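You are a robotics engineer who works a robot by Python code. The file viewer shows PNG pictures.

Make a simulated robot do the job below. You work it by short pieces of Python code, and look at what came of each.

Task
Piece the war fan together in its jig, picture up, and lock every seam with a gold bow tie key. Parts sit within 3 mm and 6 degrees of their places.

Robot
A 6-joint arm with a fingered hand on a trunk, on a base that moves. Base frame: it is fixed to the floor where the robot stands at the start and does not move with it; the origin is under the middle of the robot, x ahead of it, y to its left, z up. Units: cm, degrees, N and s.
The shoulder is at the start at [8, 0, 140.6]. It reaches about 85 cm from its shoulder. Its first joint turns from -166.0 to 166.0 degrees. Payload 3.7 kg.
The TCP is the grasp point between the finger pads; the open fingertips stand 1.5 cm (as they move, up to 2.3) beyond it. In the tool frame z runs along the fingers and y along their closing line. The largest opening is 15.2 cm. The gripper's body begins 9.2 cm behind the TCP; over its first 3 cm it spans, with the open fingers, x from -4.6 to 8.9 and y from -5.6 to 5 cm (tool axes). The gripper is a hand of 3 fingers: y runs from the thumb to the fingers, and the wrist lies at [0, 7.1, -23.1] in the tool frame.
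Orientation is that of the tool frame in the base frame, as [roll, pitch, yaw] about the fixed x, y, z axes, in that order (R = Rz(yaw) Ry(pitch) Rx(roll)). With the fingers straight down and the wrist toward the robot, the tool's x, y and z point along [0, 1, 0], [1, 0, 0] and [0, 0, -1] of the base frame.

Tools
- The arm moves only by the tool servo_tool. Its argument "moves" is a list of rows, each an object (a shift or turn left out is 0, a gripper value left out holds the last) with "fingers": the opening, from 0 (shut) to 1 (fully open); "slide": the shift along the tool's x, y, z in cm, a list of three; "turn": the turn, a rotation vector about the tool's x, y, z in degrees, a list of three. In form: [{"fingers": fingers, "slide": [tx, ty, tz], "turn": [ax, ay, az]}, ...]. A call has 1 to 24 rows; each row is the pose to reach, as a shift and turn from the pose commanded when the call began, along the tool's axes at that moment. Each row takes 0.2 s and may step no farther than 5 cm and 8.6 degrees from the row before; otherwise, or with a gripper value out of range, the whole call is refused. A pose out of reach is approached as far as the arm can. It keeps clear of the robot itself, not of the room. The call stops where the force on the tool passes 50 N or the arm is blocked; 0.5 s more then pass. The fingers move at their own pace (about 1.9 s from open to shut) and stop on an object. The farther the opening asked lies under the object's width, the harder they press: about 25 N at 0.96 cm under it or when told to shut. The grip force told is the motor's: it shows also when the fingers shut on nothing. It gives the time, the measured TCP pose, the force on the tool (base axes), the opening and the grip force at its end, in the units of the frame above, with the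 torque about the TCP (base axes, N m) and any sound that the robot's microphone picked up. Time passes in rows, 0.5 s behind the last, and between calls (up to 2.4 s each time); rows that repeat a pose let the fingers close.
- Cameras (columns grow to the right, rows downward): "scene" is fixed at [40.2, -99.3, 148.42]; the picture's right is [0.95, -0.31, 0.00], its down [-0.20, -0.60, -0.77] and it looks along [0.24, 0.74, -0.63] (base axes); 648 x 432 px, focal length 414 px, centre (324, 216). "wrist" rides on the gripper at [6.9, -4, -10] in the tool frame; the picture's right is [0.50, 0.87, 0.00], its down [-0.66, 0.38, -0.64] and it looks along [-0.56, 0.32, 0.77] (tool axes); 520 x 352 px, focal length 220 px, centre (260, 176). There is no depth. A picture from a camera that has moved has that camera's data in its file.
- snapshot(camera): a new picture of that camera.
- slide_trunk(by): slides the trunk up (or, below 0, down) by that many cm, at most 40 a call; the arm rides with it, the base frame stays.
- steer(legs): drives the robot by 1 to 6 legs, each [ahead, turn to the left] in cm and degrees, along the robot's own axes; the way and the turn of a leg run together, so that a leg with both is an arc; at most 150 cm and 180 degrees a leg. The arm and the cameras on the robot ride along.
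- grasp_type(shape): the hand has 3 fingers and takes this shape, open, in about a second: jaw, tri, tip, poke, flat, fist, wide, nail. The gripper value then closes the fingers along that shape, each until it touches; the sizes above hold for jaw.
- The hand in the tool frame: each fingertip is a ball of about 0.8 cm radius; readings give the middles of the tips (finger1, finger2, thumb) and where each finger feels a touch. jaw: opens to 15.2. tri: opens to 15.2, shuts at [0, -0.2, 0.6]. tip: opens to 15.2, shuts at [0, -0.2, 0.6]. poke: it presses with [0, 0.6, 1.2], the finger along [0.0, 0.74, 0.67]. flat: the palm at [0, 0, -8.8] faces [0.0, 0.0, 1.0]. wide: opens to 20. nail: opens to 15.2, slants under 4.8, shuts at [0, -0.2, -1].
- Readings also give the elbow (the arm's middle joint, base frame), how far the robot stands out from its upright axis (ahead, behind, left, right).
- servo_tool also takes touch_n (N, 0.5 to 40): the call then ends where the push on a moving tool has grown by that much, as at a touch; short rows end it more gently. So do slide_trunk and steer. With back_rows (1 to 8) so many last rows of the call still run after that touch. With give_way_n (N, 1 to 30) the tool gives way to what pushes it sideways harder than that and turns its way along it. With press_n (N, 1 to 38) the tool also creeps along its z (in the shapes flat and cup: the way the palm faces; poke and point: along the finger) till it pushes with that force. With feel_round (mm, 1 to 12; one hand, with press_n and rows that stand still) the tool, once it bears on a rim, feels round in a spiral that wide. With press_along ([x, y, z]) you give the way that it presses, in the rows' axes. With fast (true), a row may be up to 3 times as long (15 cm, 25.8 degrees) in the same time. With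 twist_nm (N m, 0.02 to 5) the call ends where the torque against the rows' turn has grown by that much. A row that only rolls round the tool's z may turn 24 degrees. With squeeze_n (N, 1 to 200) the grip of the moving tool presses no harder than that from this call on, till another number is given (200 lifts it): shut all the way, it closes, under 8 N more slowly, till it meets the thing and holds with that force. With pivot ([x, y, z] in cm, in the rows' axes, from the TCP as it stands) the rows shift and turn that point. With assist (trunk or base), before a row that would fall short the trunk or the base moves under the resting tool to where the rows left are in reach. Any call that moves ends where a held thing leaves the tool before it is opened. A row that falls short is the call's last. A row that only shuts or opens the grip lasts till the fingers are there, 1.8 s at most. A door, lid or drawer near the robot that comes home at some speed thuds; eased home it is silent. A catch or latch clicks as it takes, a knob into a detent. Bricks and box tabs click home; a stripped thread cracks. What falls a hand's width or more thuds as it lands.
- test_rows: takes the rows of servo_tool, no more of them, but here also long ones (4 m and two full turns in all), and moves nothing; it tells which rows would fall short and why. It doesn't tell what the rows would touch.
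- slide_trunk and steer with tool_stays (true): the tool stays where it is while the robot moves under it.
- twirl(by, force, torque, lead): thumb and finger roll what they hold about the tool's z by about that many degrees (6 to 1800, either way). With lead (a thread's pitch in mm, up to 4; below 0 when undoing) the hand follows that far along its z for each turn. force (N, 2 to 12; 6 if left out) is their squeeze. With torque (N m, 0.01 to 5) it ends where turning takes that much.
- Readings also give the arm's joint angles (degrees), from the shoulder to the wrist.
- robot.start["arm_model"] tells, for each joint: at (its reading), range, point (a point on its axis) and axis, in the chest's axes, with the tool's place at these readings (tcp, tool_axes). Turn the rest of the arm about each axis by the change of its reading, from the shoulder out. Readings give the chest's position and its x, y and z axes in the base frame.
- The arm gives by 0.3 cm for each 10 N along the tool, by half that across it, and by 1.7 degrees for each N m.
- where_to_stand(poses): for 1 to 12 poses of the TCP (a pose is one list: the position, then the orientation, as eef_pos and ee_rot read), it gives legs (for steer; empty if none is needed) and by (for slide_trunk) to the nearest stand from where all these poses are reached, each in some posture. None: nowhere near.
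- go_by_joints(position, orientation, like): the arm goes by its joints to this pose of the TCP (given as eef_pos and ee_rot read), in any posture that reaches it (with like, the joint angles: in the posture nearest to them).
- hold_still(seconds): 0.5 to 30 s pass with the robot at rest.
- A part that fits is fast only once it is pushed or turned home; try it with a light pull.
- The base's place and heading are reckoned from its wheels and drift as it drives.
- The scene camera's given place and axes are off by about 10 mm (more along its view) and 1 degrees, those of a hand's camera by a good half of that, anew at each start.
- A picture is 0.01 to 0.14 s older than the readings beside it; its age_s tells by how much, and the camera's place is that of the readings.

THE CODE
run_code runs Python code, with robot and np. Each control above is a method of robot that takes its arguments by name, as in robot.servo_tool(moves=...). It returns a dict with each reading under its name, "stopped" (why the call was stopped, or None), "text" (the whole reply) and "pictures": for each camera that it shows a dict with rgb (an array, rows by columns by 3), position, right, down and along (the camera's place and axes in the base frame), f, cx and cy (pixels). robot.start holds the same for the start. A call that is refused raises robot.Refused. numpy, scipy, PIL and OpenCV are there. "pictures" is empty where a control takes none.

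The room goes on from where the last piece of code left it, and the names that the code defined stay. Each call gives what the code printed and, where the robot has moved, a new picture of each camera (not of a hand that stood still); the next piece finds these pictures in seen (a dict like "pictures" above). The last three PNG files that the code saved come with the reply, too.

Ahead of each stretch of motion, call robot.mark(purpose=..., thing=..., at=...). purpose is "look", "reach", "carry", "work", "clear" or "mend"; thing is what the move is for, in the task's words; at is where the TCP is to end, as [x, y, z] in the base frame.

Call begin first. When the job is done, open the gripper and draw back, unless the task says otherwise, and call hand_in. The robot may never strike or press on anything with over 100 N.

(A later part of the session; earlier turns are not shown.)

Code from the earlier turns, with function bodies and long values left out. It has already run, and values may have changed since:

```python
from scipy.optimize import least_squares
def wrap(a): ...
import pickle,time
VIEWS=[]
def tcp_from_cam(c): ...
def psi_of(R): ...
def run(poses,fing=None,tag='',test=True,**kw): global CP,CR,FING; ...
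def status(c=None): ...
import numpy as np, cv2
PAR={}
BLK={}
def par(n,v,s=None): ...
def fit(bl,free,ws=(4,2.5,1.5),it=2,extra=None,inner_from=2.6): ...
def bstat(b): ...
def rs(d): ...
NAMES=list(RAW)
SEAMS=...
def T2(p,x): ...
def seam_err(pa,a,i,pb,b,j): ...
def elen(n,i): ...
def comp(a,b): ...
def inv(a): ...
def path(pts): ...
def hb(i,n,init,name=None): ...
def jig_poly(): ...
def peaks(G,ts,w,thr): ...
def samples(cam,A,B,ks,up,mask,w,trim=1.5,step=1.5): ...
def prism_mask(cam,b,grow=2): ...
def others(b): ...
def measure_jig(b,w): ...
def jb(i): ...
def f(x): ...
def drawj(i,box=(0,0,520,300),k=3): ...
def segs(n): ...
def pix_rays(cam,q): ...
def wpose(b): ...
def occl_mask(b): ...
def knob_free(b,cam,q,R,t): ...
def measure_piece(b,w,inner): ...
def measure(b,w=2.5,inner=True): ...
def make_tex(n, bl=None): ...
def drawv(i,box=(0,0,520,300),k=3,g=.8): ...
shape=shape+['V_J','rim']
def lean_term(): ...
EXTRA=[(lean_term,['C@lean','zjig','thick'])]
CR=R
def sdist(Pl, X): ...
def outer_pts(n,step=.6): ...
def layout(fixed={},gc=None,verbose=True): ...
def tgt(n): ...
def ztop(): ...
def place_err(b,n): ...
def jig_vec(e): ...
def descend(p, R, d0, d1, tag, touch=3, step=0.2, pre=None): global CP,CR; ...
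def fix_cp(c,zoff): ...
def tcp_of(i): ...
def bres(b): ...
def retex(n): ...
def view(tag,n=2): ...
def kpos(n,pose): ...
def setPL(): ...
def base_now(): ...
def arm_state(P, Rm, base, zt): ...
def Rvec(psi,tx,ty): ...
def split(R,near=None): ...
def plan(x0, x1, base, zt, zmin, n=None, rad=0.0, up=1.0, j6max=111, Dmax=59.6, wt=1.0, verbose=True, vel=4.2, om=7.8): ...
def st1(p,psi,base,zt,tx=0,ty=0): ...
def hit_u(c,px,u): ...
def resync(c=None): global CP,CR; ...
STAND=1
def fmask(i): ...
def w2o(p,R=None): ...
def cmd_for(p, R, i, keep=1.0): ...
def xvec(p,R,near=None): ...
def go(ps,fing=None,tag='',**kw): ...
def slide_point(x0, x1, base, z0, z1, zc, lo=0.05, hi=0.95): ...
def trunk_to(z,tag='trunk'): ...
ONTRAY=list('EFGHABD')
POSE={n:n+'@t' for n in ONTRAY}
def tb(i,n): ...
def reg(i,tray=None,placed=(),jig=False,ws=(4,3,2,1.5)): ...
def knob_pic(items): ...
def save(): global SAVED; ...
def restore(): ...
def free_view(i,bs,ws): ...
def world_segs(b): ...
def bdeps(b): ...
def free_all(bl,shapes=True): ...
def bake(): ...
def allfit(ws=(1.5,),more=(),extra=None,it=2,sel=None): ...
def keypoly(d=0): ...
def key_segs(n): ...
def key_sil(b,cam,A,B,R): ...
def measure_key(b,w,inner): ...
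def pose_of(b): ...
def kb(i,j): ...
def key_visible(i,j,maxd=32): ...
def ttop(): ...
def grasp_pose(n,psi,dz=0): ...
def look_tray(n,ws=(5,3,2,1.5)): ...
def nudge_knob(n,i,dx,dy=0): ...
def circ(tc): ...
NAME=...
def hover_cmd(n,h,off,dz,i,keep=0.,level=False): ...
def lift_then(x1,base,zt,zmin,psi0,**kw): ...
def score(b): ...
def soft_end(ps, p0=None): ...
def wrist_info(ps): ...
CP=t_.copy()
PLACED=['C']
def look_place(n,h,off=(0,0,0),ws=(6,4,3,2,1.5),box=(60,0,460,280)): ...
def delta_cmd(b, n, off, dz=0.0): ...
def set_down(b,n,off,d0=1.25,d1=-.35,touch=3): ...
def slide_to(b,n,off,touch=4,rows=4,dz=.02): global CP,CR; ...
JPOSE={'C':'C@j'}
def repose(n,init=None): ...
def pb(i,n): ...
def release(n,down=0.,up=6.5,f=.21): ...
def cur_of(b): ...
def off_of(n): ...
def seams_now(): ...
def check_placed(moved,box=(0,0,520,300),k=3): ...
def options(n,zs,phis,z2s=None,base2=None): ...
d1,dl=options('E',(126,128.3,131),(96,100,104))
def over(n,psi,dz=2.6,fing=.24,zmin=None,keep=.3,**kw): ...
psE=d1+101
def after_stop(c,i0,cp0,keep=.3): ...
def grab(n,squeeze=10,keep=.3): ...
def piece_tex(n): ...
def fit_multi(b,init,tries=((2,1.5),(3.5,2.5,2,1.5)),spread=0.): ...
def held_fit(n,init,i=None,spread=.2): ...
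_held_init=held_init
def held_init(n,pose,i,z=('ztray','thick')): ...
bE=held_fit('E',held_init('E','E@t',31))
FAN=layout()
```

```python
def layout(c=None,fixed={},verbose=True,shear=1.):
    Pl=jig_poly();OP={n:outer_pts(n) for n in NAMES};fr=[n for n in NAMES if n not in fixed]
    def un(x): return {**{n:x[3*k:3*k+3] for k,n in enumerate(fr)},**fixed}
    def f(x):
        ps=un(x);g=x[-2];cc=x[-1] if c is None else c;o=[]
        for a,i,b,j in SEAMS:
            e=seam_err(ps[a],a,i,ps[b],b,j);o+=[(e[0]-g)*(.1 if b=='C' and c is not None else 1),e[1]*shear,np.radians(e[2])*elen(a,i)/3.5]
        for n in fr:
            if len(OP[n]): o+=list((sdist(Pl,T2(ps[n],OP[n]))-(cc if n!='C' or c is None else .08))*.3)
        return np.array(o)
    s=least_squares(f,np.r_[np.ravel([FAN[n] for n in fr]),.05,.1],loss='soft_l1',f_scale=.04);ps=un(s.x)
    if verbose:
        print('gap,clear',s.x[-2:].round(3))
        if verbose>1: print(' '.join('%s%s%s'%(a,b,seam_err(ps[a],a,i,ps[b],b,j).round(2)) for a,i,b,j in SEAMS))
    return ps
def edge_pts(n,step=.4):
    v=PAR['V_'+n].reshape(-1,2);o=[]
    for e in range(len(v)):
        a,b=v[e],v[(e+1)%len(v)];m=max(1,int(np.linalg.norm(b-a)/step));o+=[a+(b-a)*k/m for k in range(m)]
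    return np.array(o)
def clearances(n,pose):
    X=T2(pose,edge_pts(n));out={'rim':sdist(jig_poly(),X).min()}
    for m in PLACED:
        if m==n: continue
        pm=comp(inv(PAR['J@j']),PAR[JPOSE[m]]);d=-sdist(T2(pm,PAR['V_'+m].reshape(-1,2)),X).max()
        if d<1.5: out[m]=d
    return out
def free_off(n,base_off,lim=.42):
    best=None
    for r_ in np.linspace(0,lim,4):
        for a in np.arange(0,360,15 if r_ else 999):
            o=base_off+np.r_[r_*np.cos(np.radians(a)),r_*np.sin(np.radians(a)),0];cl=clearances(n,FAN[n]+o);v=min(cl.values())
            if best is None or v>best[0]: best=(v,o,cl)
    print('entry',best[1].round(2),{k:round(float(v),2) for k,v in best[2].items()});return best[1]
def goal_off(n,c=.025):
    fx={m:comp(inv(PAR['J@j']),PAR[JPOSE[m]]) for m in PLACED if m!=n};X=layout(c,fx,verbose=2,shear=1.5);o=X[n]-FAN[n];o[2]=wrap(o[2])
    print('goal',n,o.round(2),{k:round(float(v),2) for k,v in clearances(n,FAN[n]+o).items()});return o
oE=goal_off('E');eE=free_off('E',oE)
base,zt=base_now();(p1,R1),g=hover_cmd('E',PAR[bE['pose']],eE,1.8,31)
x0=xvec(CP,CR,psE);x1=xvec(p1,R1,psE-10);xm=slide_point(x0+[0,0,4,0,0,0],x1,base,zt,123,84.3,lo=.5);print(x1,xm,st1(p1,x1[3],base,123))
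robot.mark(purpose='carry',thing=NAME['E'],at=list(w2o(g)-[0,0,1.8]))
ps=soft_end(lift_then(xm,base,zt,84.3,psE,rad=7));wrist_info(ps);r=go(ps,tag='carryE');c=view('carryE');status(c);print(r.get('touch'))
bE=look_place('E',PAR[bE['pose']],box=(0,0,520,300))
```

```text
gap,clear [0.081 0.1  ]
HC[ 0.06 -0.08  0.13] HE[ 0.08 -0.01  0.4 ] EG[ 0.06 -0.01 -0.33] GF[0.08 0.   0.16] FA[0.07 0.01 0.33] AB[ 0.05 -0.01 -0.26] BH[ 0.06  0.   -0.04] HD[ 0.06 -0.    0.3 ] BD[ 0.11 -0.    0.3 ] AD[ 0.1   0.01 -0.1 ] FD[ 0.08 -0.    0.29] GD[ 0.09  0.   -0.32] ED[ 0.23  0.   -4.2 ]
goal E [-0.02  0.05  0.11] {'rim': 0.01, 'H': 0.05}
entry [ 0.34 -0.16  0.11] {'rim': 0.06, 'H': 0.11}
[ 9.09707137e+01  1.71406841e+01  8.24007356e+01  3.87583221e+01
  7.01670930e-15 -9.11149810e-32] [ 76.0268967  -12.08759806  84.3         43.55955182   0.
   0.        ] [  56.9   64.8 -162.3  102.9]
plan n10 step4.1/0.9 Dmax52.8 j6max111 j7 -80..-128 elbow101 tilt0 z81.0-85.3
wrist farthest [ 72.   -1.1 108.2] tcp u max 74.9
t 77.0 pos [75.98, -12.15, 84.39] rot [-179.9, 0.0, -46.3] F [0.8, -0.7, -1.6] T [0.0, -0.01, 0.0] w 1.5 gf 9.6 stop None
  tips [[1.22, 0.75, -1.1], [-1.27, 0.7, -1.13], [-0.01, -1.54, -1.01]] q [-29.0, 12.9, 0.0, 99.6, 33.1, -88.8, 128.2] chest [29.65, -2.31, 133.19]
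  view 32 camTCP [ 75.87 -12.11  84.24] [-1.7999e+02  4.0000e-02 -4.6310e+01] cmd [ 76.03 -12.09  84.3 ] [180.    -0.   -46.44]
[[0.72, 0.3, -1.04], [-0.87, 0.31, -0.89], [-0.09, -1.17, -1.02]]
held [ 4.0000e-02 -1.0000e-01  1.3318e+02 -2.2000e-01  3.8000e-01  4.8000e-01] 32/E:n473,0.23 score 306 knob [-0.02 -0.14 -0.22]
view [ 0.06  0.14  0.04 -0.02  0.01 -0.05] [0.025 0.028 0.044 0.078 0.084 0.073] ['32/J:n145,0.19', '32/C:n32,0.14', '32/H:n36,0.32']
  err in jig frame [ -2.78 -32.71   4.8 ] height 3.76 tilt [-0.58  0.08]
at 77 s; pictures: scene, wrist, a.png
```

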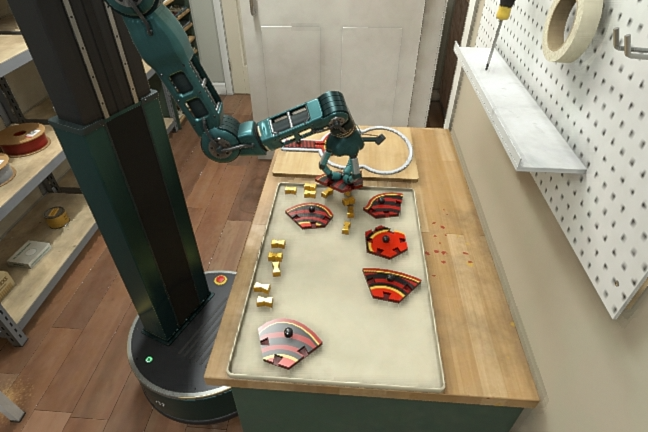

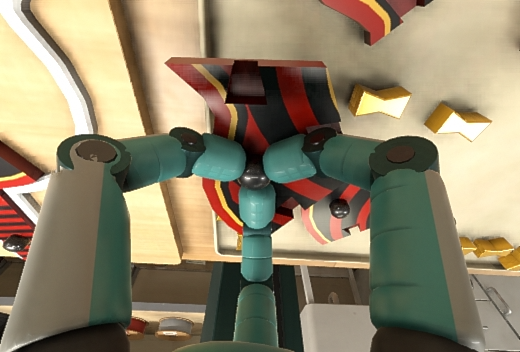

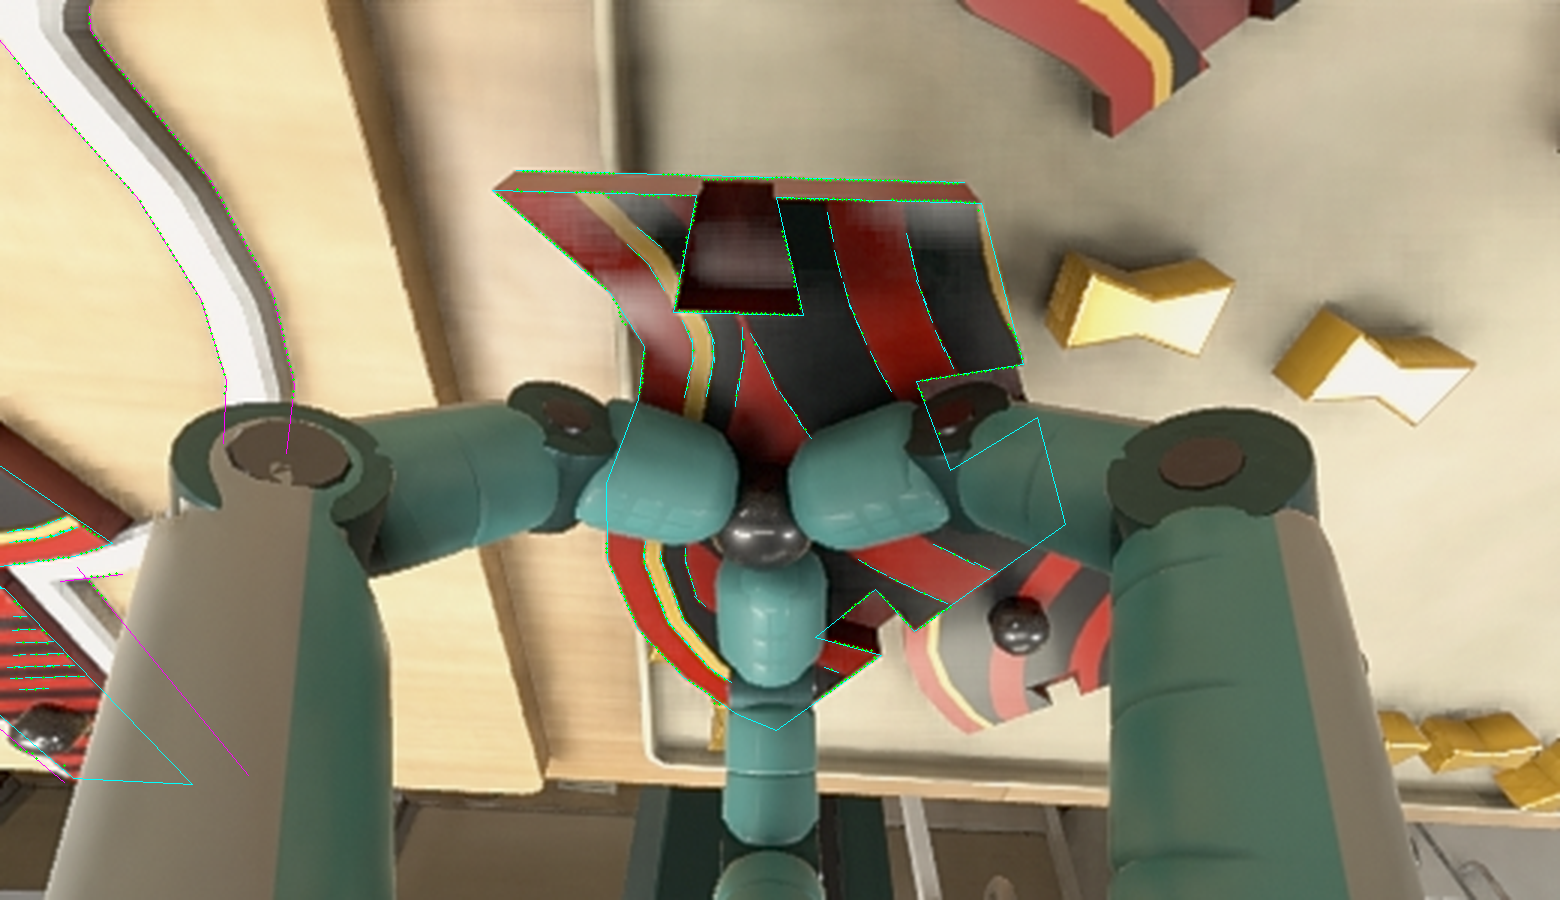

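```python
def free_off(n,base_off,lim=.45,rim_bonus=.04):
    from scipy.optimize import minimize
    def f(x):
        cl=clearances(n,FAN[n]+base_off+x*[1,1,8]);cl['rim']+=rim_bonus;v=np.array(list(cl.values()))
        return np.log(np.exp(-v*60).sum())/60+max(0,np.linalg.norm(x)-lim)*2+.03*np.linalg.norm(x)
    s=min((minimize(f,np.r_[.2*np.cos(a),.2*np.sin(a),0.01],method='Nelder-Mead',options=dict(xatol=.01,fatol=.002,initial_simplex=np.r_[.2*np.cos(a),.2*np.sin(a),0]+np.r_[[[0,0,0]],np.eye(3)*.1])) for a in (0,2.1,4.2)),key=lambda s:s.fun)
    o=base_off+s.x*[1,1,8];print('entry',o.round(2),{k:round(float(v),2) for k,v in clearances(n,FAN[n]+o).items()});return o
eE=free_off('E',oE)
reg(32,'AB',placed=PLACED,jig=True,ws=(2,1.5))
trunk_to(123);t_,R_=w2o(*tcp_of(32))
def hover(n,b,off,psi0,psi1,dz=1.7,zmin=84.3,**kw):
    base,zt=base_now();(p1,R1),g=hover_cmd(n,PAR[b['pose']],off,dz,b['view'],keep=.3)
    ps,X=plan(xvec(CP,CR,psi0),xvec(p1,R1,psi1),base,zt,zmin,rad=7,**kw);ps=soft_end(ps);wrist_info(ps)
    r=go(ps,tag='hover'+n);c=view('hover'+n);status(c);print(r.get('touch'));return look_place(n,PAR[b['pose']],box=(0,0,520,300))
bE=hover('E',bE,eE,psE,psE-10)
```

```text
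entry [ 0.34 -0.19 -0.3 ] {'rim': 0.09, 'H': 0.13}
view 32 [ 0.08  0.1   0.08 -0.07 -0.08 -0.01] 32/A:n110,0.15 32/B:n53,0.92 32/C:n31,0.17 32/H:n34,0.33 32/J:n146,0.20
plan n9 step4.3/0.6 Dmax56.8 j6max106 j7 -140..-163 elbow92 tilt0 z82.2-85.1
wrist farthest [ 74.   43.7 105.8] tcp u max 77.5
t 81.7 pos [90.64, 17.1, 82.25] rot [179.9, 0.0, -51.5] F [0.7, -0.1, -0.4] T [0.03, 0.0, 0.03] w 1.5 gf 9.7 stop None
  tips [[1.22, 0.75, -1.1], [-1.27, 0.7, -1.13], [-0.01, -1.54, -1.01]] q [-66.0, 47.4, 0.0, 56.5, 11.2, -65.5, 162.8] chest [29.66, -2.32, 122.89]
  view 33 camTCP [90.72 17.16 82.33] [ 1.7993e+02  4.0000e-02 -5.1550e+01] cmd [90.91 17.06 82.21] [ 1.7999e+02  2.0000e-02 -5.1490e+01]
[[0.67, 0.26, -0.99], [-0.82, 0.35, -0.89], [-0.16, -1.14, -1.01]]
held [ 5.0000e-02 -1.1000e-01  1.3312e+02 -2.1000e-01  5.6000e-01  4.0000e-01] 33/E:n417,0.21 score 249 knob [-0.01 -0.16 -0.21]
view [-0.08 -0.06 -0.08 -0.26 -0.1   0.11] [0.015 0.013 0.02  0.048 0.056 0.037] ['33/J:n182,0.34', '33/C:n162,0.24', '33/H:n120,0.70']
  err in jig frame [ 0.12 -0.26 -0.34] height 1.72 tilt [-0.7   0.25]
at 82 s; pictures: scene, wrist, a.png
```

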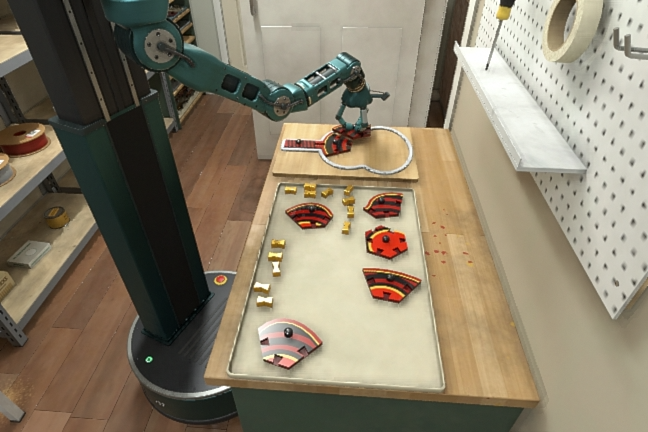

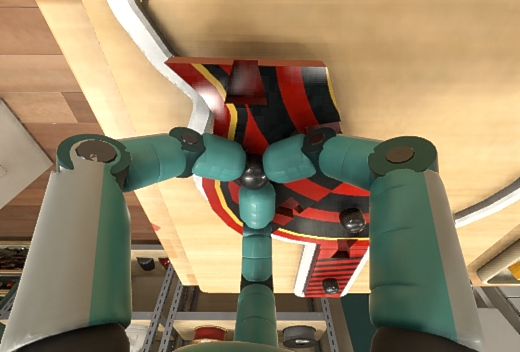

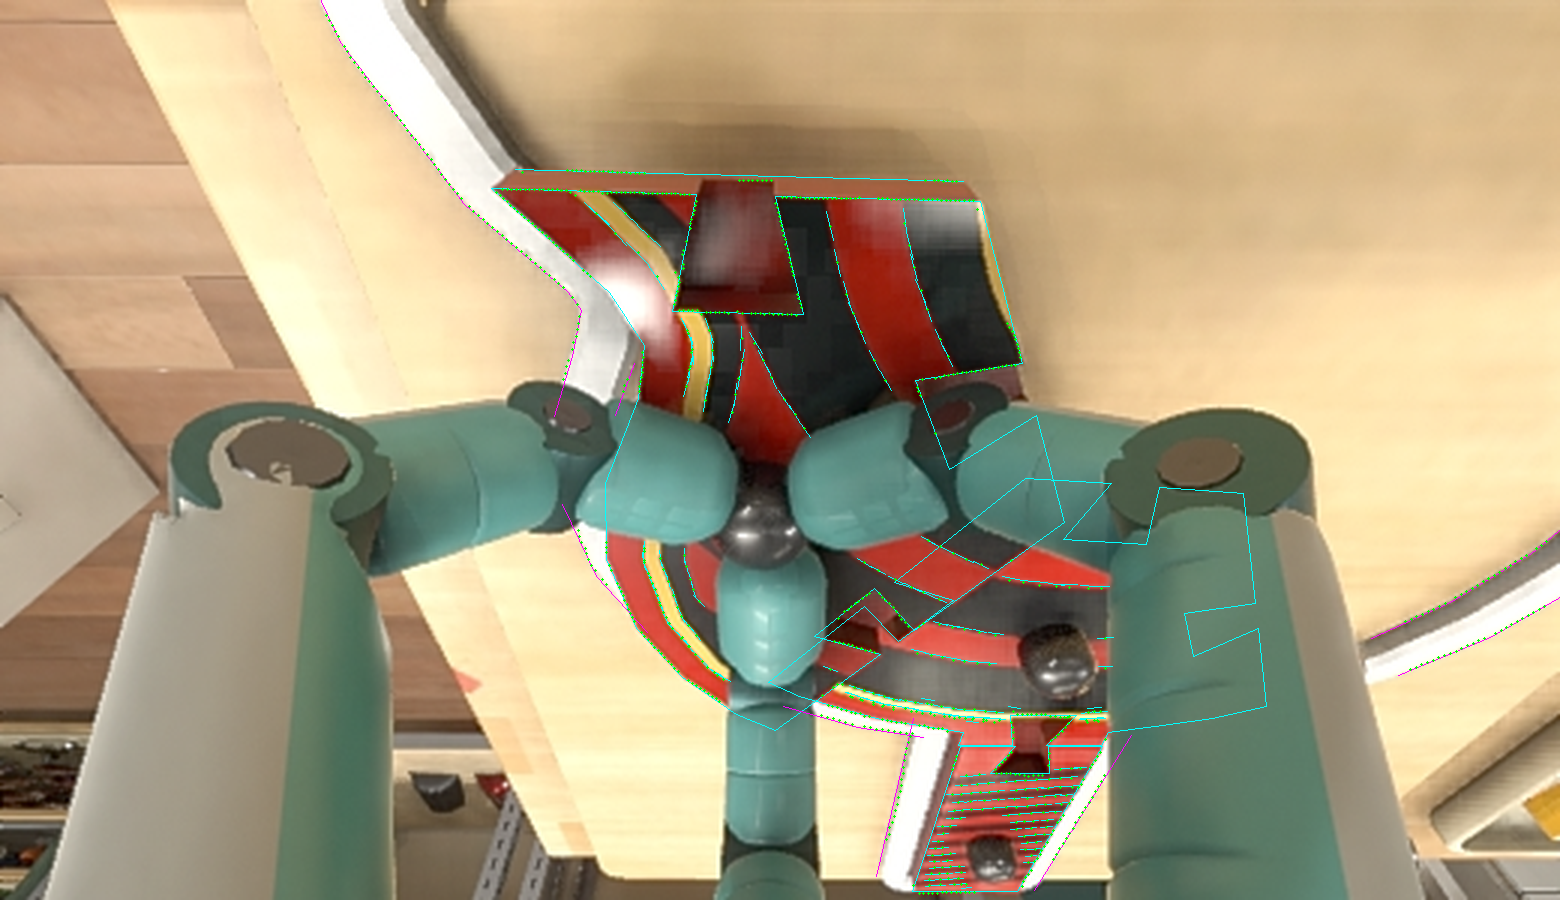

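```python
save()
h=PAR['V_J'].reshape(-1,2);k=int(np.argmin(abs(h[:,0]-25.6)+(abs(h[:,1])>11.2)*5));print(k,h[k-1:k+2])
u1=(h[k-1]-h[k])/np.linalg.norm(h[k-1]-h[k]);u2=(h[k+1]-h[k])/np.linalg.norm(h[k+1]-h[k])
h2=np.r_[h[:k],[h[k]+u1*.55],[h[k]-[0,.03]],[h[k]+u2*.55],h[k+1:]]
par('V_J',np.r_[h2,(h2*[1,-1])[::-1]],.12)
def jig_poly(): return PAR['V_J'].reshape(-1,2)
def sym_term():
    v=jig_poly();m=v*[1,-1];m=m[::-1];e=np.roll(v,-1,0)-np.roll(v,1,0);e/=np.linalg.norm(e,axis=1)[:,None];d=v-m
    return np.r_[(d[:,0]*e[:,1]-d[:,1]*e[:,0])/.05,(d*e).sum(1)/.3]
par('zin',[0],.2);shape=shape+['zin']
EXTRA=EXTRA+[(sym_term,['V_J'])]
def ztop(): return PAR['zjig'][0]+PAR['thick'][0]+PAR['zin'][0]
for b in BLK.values():
    if '@j' in b['pose'] and b['obj']!='J': b['z']=['zjig','thick','zin']
    if b['obj']=='J': b['I']=np.zeros(0,int);b['PX']=np.zeros((0,2));b['WT']=np.zeros(0)
def pb(i,n): return BLK.setdefault((i,JPOSE[n]),dict(view=i,obj=n,pose=JPOSE[n],z=['zjig','thick','zin'],mixed=True))
for n in 'CH': pb(27,n) if n=='C' else None
t0=time.time();sd,bl=allfit(ws=(2,1.5,1.5));[retex(n) for n in NAMES];print(time.time()-t0)
for k in ['mount','ztray','zjig','zin','base1','J@j','thick','sock','rim','bias','v25','v26','v27','v28','v32','v33']: print(k,PAR[k].round(3),sd[k].round(3))
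print(' '.join(bstat(b) for b in bl if b['view'] in (25,26,27,28,32,33)))
FAN=layout();seams_now();place_err(bE,'E');drawv(33,(60,0,400,300),4).save('a.png')
```

```text
10 [[ 23.85325149 -10.9576657 ]
 [ 25.26064915 -10.43100179]
 [ 26.21189387 -10.89543445]]
27.419349908828735
mount [-0.216  0.382  0.066 -0.377 -0.264 -0.046 -0.001] [0.029 0.029 0.134 0.025 0.037 0.04  0.01 ]
ztray [78.472] [0.136]
zjig [79.59] [0.136]
zin [0.118] [0.01]
base1 [-0.148 -0.595 -0.874] [0.049 0.049 0.038]
J@j [ 67.07   17.364 -22.624] [0.053 0.041 0.066]
thick [1.063] [0.004]
sock [0.534 0.988 1.633] [0.004 0.004 0.004]
rim [1.128 0.805 0.177] [0.008 0.012 0.014]
bias [-0.212  0.206  0.249 -0.01   0.021] [0.028 0.047 0.036 0.038 0.066]
v25 [ 0.076  0.021 -0.019 -0.013 -0.025 -0.012] [0.043 0.042 0.025 0.063 0.048 0.05 ]
v26 [ 0.032 -0.017  0.001 -0.018 -0.042  0.072] [0.043 0.042 0.025 0.061 0.047 0.051]
v27 [-0.056 -0.066  0.056 -0.087 -0.029 -0.046] [0.043 0.042 0.025 0.059 0.048 0.051]
v28 [-0.042  0.042 -0.03  -0.022  0.088 -0.1  ] [0.043 0.042 0.025 0.063 0.052 0.048]
v32 [ 0.045  0.028  0.088  0.024 -0.068 -0.078] [0.042 0.044 0.023 0.053 0.055 0.048]
v33 [-0.038 -0.052 -0.039 -0.043 -0.005  0.033] [0.049 0.047 0.033 0.06  0.064 0.061]
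25/H:n295,0.13 25/J:n263,0.10 25/C:n118,0.27 26/H:n242,0.11 26/J:n304,0.13 26/C:n75,0.22 27/H:n275,0.13 27/J:n308,0.08 28/J:n249,0.08 28/C:n141,0.15 28/H:n299,0.13 32/E:n472,0.20 32/J:n135,0.11 32/C:n34,0.12 32/H:n34,0.25 32/A:n108,0.14 32/B:n55,0.14 33/E:n419,0.19 33/J:n178,0.15 33/C:n160,0.11 33/H:n119,0.41 27/C:n92,0.24
gap,clear [0.061 0.099]
seams (gap,shear,angle): HC[ 0.06 -0.08  0.01]
off place: C[-0.04 -0.05 -0.15] H[-0.03  0.    0.  ]
  err in jig frame [ 0.18 -0.29 -0.38] height 1.72 tilt [-0.58  0.01]
at 82 s; pictures: a.png
```

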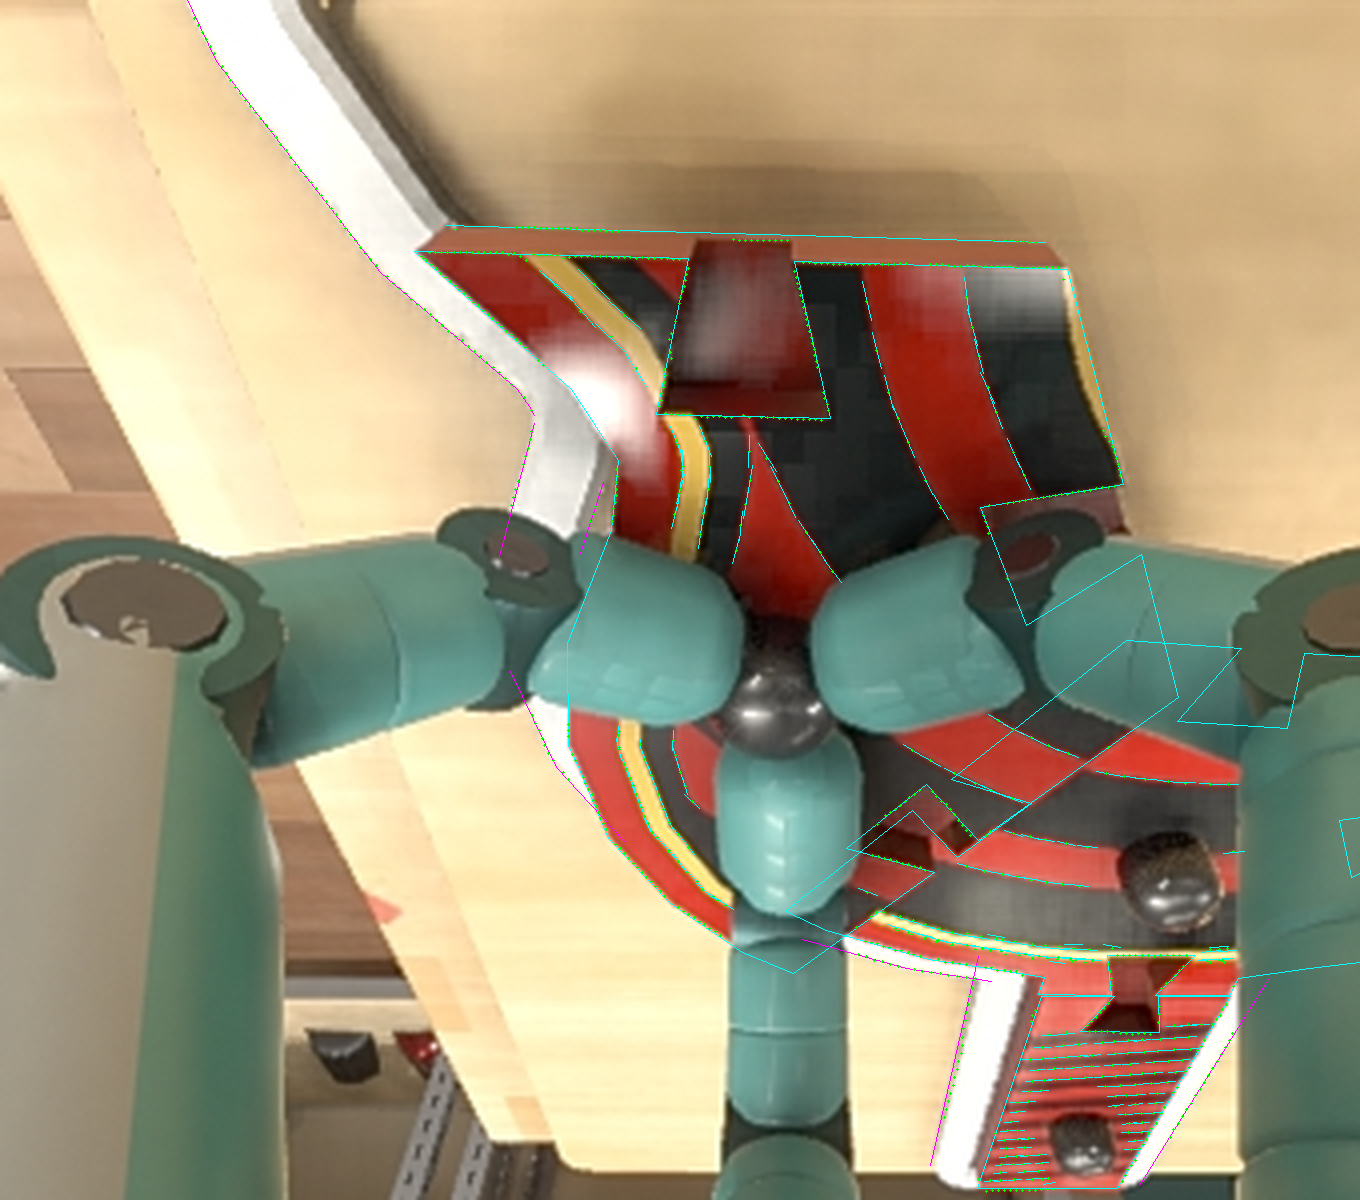

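```python
import inspect
oE=goal_off('E'); eE=free_off('E',oE)
print(oE,eE)
print(place_err(bE,'E'))
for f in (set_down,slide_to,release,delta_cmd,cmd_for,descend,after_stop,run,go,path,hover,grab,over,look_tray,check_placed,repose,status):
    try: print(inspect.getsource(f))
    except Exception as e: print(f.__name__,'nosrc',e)
```

```text
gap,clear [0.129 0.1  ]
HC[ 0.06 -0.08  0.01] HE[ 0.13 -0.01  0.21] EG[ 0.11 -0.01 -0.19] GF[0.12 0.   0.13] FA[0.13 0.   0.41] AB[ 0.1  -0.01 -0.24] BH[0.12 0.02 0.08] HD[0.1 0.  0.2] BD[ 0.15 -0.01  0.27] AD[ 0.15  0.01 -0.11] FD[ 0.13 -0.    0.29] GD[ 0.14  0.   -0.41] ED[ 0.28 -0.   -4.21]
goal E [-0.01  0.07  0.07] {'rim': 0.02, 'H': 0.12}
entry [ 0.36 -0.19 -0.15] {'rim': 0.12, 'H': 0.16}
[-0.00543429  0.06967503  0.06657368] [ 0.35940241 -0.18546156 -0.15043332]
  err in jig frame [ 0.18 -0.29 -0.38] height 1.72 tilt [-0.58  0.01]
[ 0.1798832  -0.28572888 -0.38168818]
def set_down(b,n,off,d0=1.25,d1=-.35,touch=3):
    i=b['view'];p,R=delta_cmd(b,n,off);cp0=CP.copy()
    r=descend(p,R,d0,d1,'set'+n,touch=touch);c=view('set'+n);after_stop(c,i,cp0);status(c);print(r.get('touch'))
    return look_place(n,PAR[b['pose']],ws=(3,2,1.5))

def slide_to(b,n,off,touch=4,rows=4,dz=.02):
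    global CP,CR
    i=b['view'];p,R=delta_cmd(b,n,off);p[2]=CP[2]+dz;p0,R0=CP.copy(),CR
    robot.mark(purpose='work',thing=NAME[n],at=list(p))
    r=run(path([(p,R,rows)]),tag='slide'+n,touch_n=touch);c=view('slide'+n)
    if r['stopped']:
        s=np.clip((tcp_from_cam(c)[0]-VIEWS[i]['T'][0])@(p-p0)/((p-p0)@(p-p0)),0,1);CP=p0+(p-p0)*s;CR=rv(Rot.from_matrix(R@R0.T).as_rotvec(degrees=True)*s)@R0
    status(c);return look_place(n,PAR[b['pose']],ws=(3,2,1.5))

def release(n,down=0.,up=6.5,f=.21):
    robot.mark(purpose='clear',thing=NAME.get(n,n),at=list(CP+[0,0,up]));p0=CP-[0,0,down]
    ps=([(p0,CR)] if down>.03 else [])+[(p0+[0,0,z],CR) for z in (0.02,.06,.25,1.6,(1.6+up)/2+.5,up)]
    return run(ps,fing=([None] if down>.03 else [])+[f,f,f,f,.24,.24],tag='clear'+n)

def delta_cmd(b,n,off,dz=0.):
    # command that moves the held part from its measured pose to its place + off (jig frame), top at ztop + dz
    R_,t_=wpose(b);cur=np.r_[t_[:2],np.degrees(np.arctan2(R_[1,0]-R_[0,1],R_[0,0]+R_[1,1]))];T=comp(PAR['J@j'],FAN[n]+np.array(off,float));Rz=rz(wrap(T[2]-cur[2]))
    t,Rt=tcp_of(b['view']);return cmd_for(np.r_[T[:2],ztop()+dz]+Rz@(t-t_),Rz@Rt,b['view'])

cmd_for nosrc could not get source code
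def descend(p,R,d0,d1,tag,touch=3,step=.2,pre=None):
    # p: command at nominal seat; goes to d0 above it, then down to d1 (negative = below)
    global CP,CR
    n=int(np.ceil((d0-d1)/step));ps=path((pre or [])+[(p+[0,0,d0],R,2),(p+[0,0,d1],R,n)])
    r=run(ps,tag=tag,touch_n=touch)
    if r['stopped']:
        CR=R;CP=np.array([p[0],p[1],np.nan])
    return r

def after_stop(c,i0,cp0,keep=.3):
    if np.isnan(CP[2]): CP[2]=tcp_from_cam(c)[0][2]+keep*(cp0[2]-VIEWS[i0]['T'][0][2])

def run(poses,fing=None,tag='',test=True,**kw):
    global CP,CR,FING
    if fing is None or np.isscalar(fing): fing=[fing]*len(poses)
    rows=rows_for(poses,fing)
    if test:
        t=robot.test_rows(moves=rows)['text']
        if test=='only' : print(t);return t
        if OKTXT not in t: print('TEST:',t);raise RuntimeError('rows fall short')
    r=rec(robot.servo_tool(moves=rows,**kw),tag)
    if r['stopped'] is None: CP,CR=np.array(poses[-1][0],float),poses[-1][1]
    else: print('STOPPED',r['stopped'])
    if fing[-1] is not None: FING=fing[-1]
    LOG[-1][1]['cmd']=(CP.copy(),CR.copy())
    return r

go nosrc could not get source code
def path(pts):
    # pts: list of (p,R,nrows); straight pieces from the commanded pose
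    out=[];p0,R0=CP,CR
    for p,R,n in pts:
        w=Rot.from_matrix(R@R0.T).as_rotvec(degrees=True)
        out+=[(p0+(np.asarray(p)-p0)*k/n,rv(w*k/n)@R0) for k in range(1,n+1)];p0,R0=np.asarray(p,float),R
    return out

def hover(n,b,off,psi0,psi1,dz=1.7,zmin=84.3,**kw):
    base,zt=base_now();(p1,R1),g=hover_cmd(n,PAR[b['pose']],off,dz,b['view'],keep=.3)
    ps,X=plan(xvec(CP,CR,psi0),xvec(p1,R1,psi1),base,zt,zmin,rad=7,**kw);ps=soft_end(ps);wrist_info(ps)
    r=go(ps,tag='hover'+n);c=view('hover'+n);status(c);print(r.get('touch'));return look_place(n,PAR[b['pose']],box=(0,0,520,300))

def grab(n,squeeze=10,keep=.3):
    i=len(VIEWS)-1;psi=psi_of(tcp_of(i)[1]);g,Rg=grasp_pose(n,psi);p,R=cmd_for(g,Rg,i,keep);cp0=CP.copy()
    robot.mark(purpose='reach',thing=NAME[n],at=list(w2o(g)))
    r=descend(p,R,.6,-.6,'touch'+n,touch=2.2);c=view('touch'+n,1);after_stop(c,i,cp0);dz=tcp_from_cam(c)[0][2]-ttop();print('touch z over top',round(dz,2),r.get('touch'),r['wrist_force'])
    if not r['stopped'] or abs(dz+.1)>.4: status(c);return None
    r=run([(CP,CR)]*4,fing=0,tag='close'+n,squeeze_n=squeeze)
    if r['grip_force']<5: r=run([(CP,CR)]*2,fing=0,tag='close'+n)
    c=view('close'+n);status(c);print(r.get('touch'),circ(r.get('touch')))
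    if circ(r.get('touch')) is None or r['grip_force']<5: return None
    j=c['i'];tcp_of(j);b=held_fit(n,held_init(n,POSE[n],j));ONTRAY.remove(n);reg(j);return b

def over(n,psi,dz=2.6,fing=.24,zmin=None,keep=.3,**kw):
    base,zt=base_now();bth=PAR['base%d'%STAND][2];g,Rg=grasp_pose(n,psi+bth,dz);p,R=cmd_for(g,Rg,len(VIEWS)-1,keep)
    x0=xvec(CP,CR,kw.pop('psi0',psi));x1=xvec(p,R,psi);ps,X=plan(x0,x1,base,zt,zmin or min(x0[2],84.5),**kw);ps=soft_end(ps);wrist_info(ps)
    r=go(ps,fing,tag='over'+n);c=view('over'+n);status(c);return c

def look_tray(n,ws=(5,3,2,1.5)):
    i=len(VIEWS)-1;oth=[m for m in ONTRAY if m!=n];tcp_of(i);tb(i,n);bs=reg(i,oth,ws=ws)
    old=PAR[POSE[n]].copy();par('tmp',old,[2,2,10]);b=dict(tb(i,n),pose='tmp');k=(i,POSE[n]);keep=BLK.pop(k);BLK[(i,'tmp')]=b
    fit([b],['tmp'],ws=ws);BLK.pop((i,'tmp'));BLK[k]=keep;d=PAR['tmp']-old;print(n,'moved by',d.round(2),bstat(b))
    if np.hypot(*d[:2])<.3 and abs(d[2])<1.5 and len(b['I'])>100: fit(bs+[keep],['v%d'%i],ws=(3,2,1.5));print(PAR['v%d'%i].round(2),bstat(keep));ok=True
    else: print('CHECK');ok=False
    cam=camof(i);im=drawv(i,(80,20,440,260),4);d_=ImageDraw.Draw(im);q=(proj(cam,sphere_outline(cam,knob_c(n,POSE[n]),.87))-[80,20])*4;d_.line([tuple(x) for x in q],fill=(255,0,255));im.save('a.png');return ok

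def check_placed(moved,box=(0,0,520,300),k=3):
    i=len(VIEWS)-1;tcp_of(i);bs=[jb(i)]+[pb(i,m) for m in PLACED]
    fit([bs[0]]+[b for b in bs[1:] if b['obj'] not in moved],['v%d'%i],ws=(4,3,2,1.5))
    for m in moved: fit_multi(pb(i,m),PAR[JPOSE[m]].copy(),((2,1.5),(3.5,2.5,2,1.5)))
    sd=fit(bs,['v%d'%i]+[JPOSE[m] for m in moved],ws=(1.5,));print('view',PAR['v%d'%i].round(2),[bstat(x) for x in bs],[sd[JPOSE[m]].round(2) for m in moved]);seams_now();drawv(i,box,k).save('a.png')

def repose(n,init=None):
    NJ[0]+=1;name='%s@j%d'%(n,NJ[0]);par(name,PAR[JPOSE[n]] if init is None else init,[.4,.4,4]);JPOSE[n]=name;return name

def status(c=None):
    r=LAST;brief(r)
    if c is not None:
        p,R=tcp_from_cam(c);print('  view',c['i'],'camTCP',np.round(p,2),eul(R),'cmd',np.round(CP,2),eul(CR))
at 82 s; pictures: none, as the robot has not moved
```

```python
bE=set_down(bE,'E',eE)
```

```text
STOPPED stopped in row 10: the force on the tool changed by as much as was asked; the commanded pose now lies on the row's line, as far along as the tool got
t 84.4 pos [91.08, 17.05, 80.63] rot [180.0, 0.0, -51.5] F [0.0, -0.1, 0.7] T [0.01, 0.02, 0.0] w 1.52 gf 9.9 stop stopped in row 10: the force on the tool changed by as much as was asked; the commanded pose now lies on the row's line, as far along as the tool got
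  tips [[1.22, 0.75, -1.1], [-1.27, 0.7, -1.13], [-0.01, -1.54, -1.01]] q [-65.8, 47.8, 0.0, 51.7, 11.9, -61.2, 161.6] chest [29.64, -2.31, 122.89]
  view 34 camTCP [90.98 17.1  80.52] [-1.80e+02  4.00e-02 -5.15e+01] cmd [91.11 17.09 80.49] [ 1.7999e+02  2.0000e-02 -5.1260e+01]
[[0.68, 0.31, -1.04], [-0.89, 0.29, -0.79], [-0.03, -1.03, -0.97]]
held [ 9.0000e-02 -1.2000e-01  1.3304e+02 -2.3000e-01  3.0000e-01  1.8000e-01] 34/E:n399,0.25 score 221 knob [ 0.03 -0.16 -0.23]
view [ 0.05 -0.01  0.03 -0.03 -0.04  0.  ] [0.013 0.011 0.014 0.037 0.044 0.032] ['34/J:n202,0.16', '34/C:n131,0.13', '34/H:n167,0.33']
  err in jig frame [ 0.52 -0.18 -0.42] height 0.02 tilt [-0.36 -0.04]
at 84 s; pictures: scene, wrist, a.png
```

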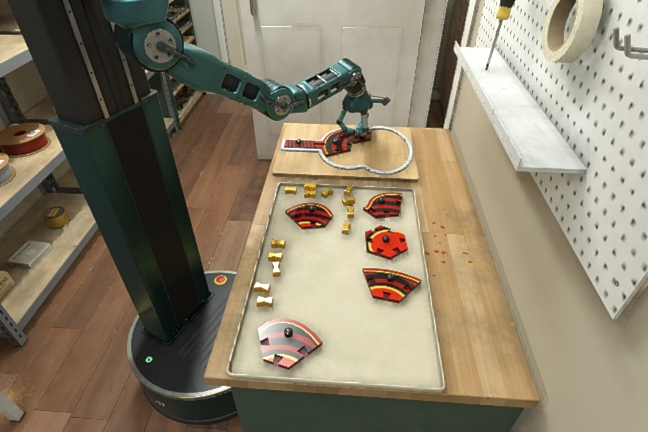

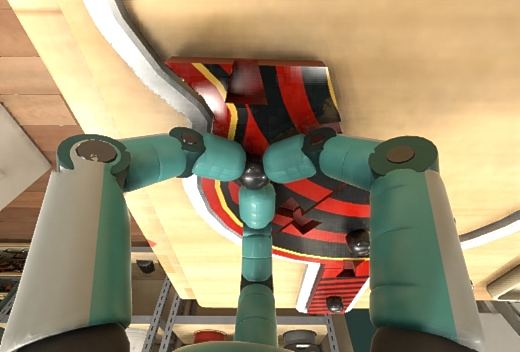

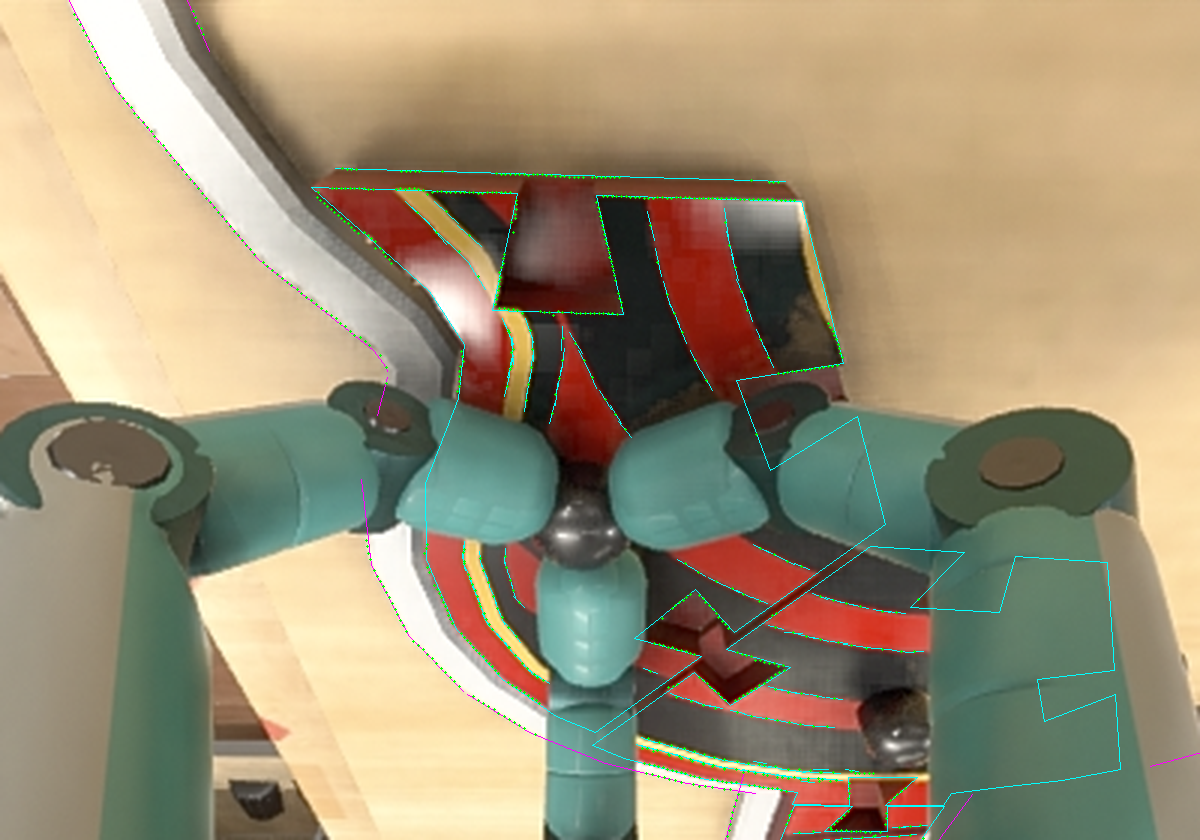

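```python
print(clearances('E',oE))
bE=slide_to(bE,'E',oE)
```

```text
{'rim': np.float64(-7.5779503461794935), 'C': np.float64(-2.1752620853376428)}
t 85.7 pos [90.52, 17.48, 80.56] rot [-180.0, 0.0, -51.0] F [0.1, 0.3, -0.7] T [-0.01, 0.0, -0.03] w 1.51 gf 10.2 stop None
  tips [[1.22, 0.75, -1.1], [-1.27, 0.7, -1.13], [-0.01, -1.54, -1.01]] q [-66.3, 47.0, 0.0, 53.6, 11.8, -62.2, 161.9] chest [29.66, -2.31, 122.89]
  view 35 camTCP [90.56 17.47 80.63] [-1.7995e+02  4.0000e-02 -5.1050e+01] cmd [90.71 17.51 80.51] [ 1.7999e+02  2.0000e-02 -5.0770e+01]
held [ 9.0000e-02 -1.1000e-01  1.3294e+02 -2.4000e-01  7.6000e-01  5.4000e-01] 35/E:n379,0.24 score 212 knob [ 0.03 -0.16 -0.24]
view [ 0.   -0.05 -0.01 -0.04  0.01  0.04] [0.013 0.01  0.016 0.037 0.046 0.03 ] ['35/J:n197,0.16', '35/C:n131,0.15', '35/H:n167,0.35']
  err in jig frame [-0.04 -0.04 -0.04] height 0.09 tilt [-0.94 -0.06]
at 86 s; pictures: scene, wrist, a.png
```

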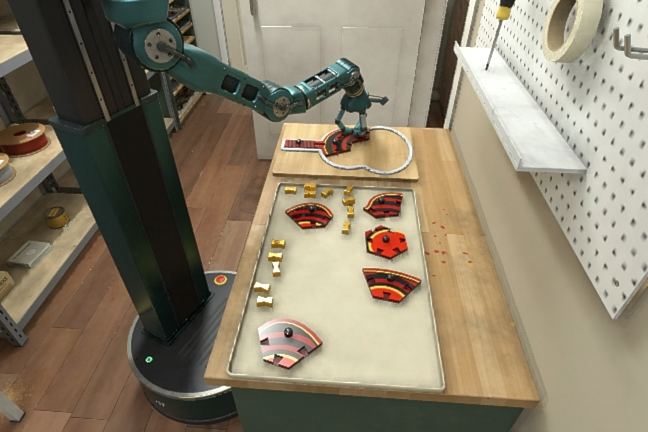

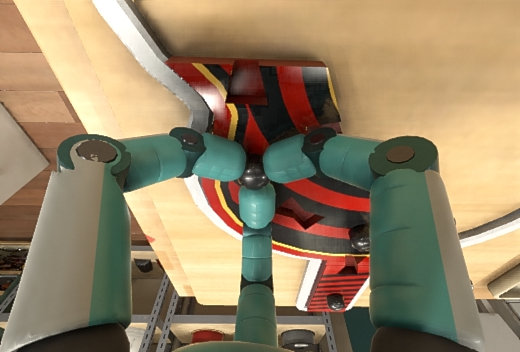

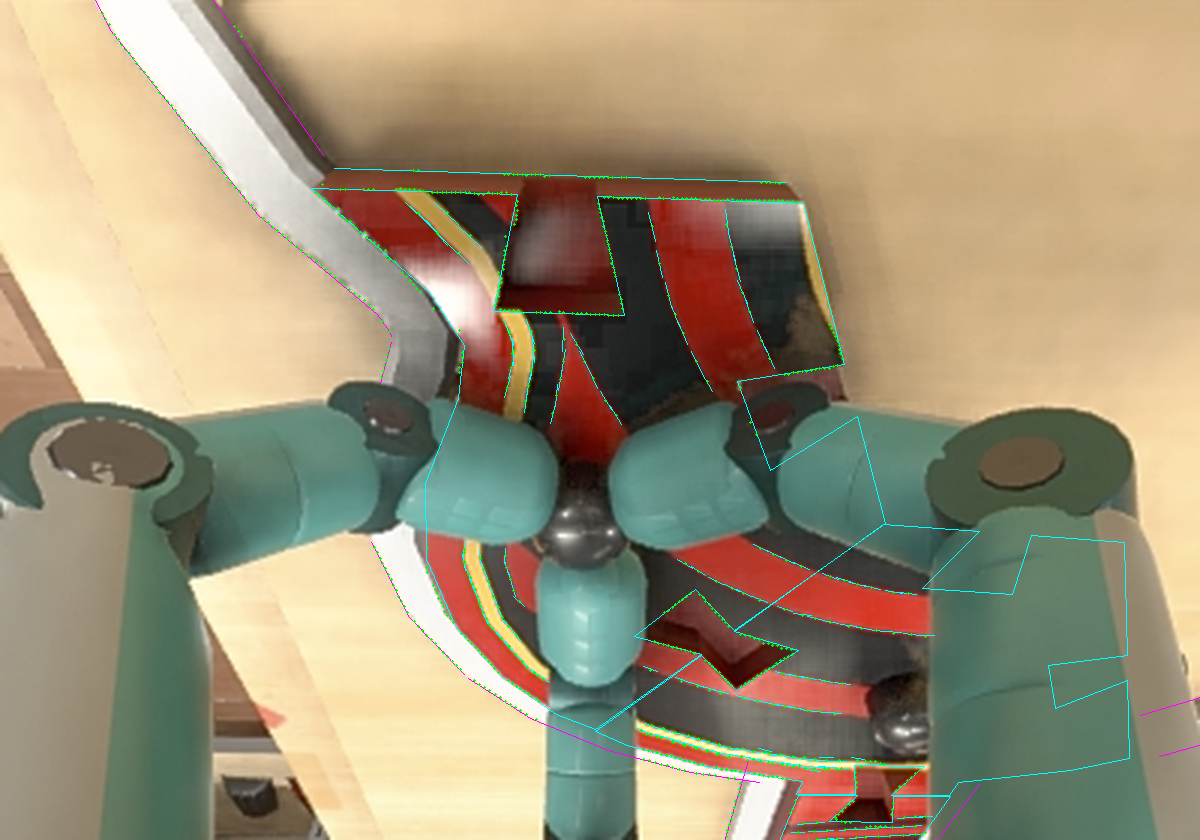

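```python
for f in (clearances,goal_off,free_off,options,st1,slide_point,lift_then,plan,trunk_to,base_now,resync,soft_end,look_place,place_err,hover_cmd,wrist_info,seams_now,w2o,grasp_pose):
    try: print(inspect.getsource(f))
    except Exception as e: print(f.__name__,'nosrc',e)
print(clearances('E',FAN['E']+np.array([-.04,-.04,-.04])))
```

```text
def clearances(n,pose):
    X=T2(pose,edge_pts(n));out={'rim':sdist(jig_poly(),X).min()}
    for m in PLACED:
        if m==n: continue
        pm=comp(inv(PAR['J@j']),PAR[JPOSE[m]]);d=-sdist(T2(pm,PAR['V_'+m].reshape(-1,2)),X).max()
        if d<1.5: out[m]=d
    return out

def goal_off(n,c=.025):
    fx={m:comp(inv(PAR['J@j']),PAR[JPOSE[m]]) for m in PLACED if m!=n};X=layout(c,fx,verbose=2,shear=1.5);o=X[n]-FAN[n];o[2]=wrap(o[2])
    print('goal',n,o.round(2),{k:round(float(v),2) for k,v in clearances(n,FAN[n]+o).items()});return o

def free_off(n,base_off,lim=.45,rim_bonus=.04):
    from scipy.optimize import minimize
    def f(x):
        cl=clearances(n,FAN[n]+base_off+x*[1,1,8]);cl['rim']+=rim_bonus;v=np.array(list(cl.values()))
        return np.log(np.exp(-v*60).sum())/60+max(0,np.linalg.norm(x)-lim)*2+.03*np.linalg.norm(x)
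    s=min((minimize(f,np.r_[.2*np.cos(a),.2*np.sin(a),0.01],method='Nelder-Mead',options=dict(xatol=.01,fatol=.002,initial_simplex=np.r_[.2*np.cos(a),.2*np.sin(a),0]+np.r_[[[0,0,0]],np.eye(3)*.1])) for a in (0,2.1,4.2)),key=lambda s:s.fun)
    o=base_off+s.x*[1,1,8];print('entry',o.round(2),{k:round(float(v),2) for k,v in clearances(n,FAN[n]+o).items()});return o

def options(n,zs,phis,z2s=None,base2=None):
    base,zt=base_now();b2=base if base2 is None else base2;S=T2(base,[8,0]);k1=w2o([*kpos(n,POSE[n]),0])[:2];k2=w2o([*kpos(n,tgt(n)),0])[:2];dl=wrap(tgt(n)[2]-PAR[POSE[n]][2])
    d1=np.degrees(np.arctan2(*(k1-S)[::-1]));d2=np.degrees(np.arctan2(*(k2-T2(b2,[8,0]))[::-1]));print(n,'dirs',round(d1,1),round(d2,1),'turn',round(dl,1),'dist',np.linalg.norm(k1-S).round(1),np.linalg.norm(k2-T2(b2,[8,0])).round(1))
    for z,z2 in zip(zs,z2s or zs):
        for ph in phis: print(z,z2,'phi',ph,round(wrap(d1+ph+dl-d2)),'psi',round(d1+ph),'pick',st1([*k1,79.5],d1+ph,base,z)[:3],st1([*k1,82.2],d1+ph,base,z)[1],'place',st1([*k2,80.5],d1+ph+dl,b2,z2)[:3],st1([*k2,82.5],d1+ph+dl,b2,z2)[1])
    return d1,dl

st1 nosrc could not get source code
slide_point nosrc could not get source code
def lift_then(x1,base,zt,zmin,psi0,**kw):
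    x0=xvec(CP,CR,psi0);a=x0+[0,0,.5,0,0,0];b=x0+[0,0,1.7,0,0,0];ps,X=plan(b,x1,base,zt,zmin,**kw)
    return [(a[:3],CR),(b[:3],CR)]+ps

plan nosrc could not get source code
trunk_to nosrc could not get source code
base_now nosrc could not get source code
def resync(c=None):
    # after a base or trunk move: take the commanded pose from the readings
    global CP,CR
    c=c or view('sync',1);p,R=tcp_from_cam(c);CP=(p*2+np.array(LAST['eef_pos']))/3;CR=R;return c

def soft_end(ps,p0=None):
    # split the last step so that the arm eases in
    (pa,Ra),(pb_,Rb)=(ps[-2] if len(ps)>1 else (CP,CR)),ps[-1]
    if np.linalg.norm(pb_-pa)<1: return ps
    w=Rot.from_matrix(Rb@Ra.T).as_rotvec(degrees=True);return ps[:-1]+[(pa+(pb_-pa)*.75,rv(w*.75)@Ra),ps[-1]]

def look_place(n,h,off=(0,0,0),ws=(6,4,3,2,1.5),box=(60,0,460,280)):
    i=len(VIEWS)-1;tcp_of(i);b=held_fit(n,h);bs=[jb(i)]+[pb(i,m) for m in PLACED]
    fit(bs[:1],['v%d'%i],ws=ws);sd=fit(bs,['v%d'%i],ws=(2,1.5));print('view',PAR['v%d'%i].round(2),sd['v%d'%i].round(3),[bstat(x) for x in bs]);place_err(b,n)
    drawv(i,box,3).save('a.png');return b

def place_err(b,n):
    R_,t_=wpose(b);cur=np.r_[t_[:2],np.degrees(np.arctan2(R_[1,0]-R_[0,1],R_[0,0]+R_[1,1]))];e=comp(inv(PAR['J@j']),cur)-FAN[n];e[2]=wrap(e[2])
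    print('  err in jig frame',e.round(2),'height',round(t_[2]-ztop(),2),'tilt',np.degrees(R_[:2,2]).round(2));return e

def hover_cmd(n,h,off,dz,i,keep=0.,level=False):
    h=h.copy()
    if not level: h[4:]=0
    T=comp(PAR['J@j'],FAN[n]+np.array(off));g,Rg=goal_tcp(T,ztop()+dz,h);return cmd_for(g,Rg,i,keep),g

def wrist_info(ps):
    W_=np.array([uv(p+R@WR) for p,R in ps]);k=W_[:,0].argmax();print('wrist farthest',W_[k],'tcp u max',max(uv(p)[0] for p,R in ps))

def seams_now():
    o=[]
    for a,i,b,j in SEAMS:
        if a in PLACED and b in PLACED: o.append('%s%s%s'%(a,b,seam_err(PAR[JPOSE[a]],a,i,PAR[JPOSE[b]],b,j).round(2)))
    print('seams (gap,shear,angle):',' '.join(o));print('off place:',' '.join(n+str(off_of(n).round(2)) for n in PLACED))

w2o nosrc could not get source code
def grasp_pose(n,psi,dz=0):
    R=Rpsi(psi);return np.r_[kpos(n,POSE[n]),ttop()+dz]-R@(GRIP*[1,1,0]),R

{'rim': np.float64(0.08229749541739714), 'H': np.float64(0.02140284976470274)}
at 86 s; pictures: none, as the robot has not moved
```

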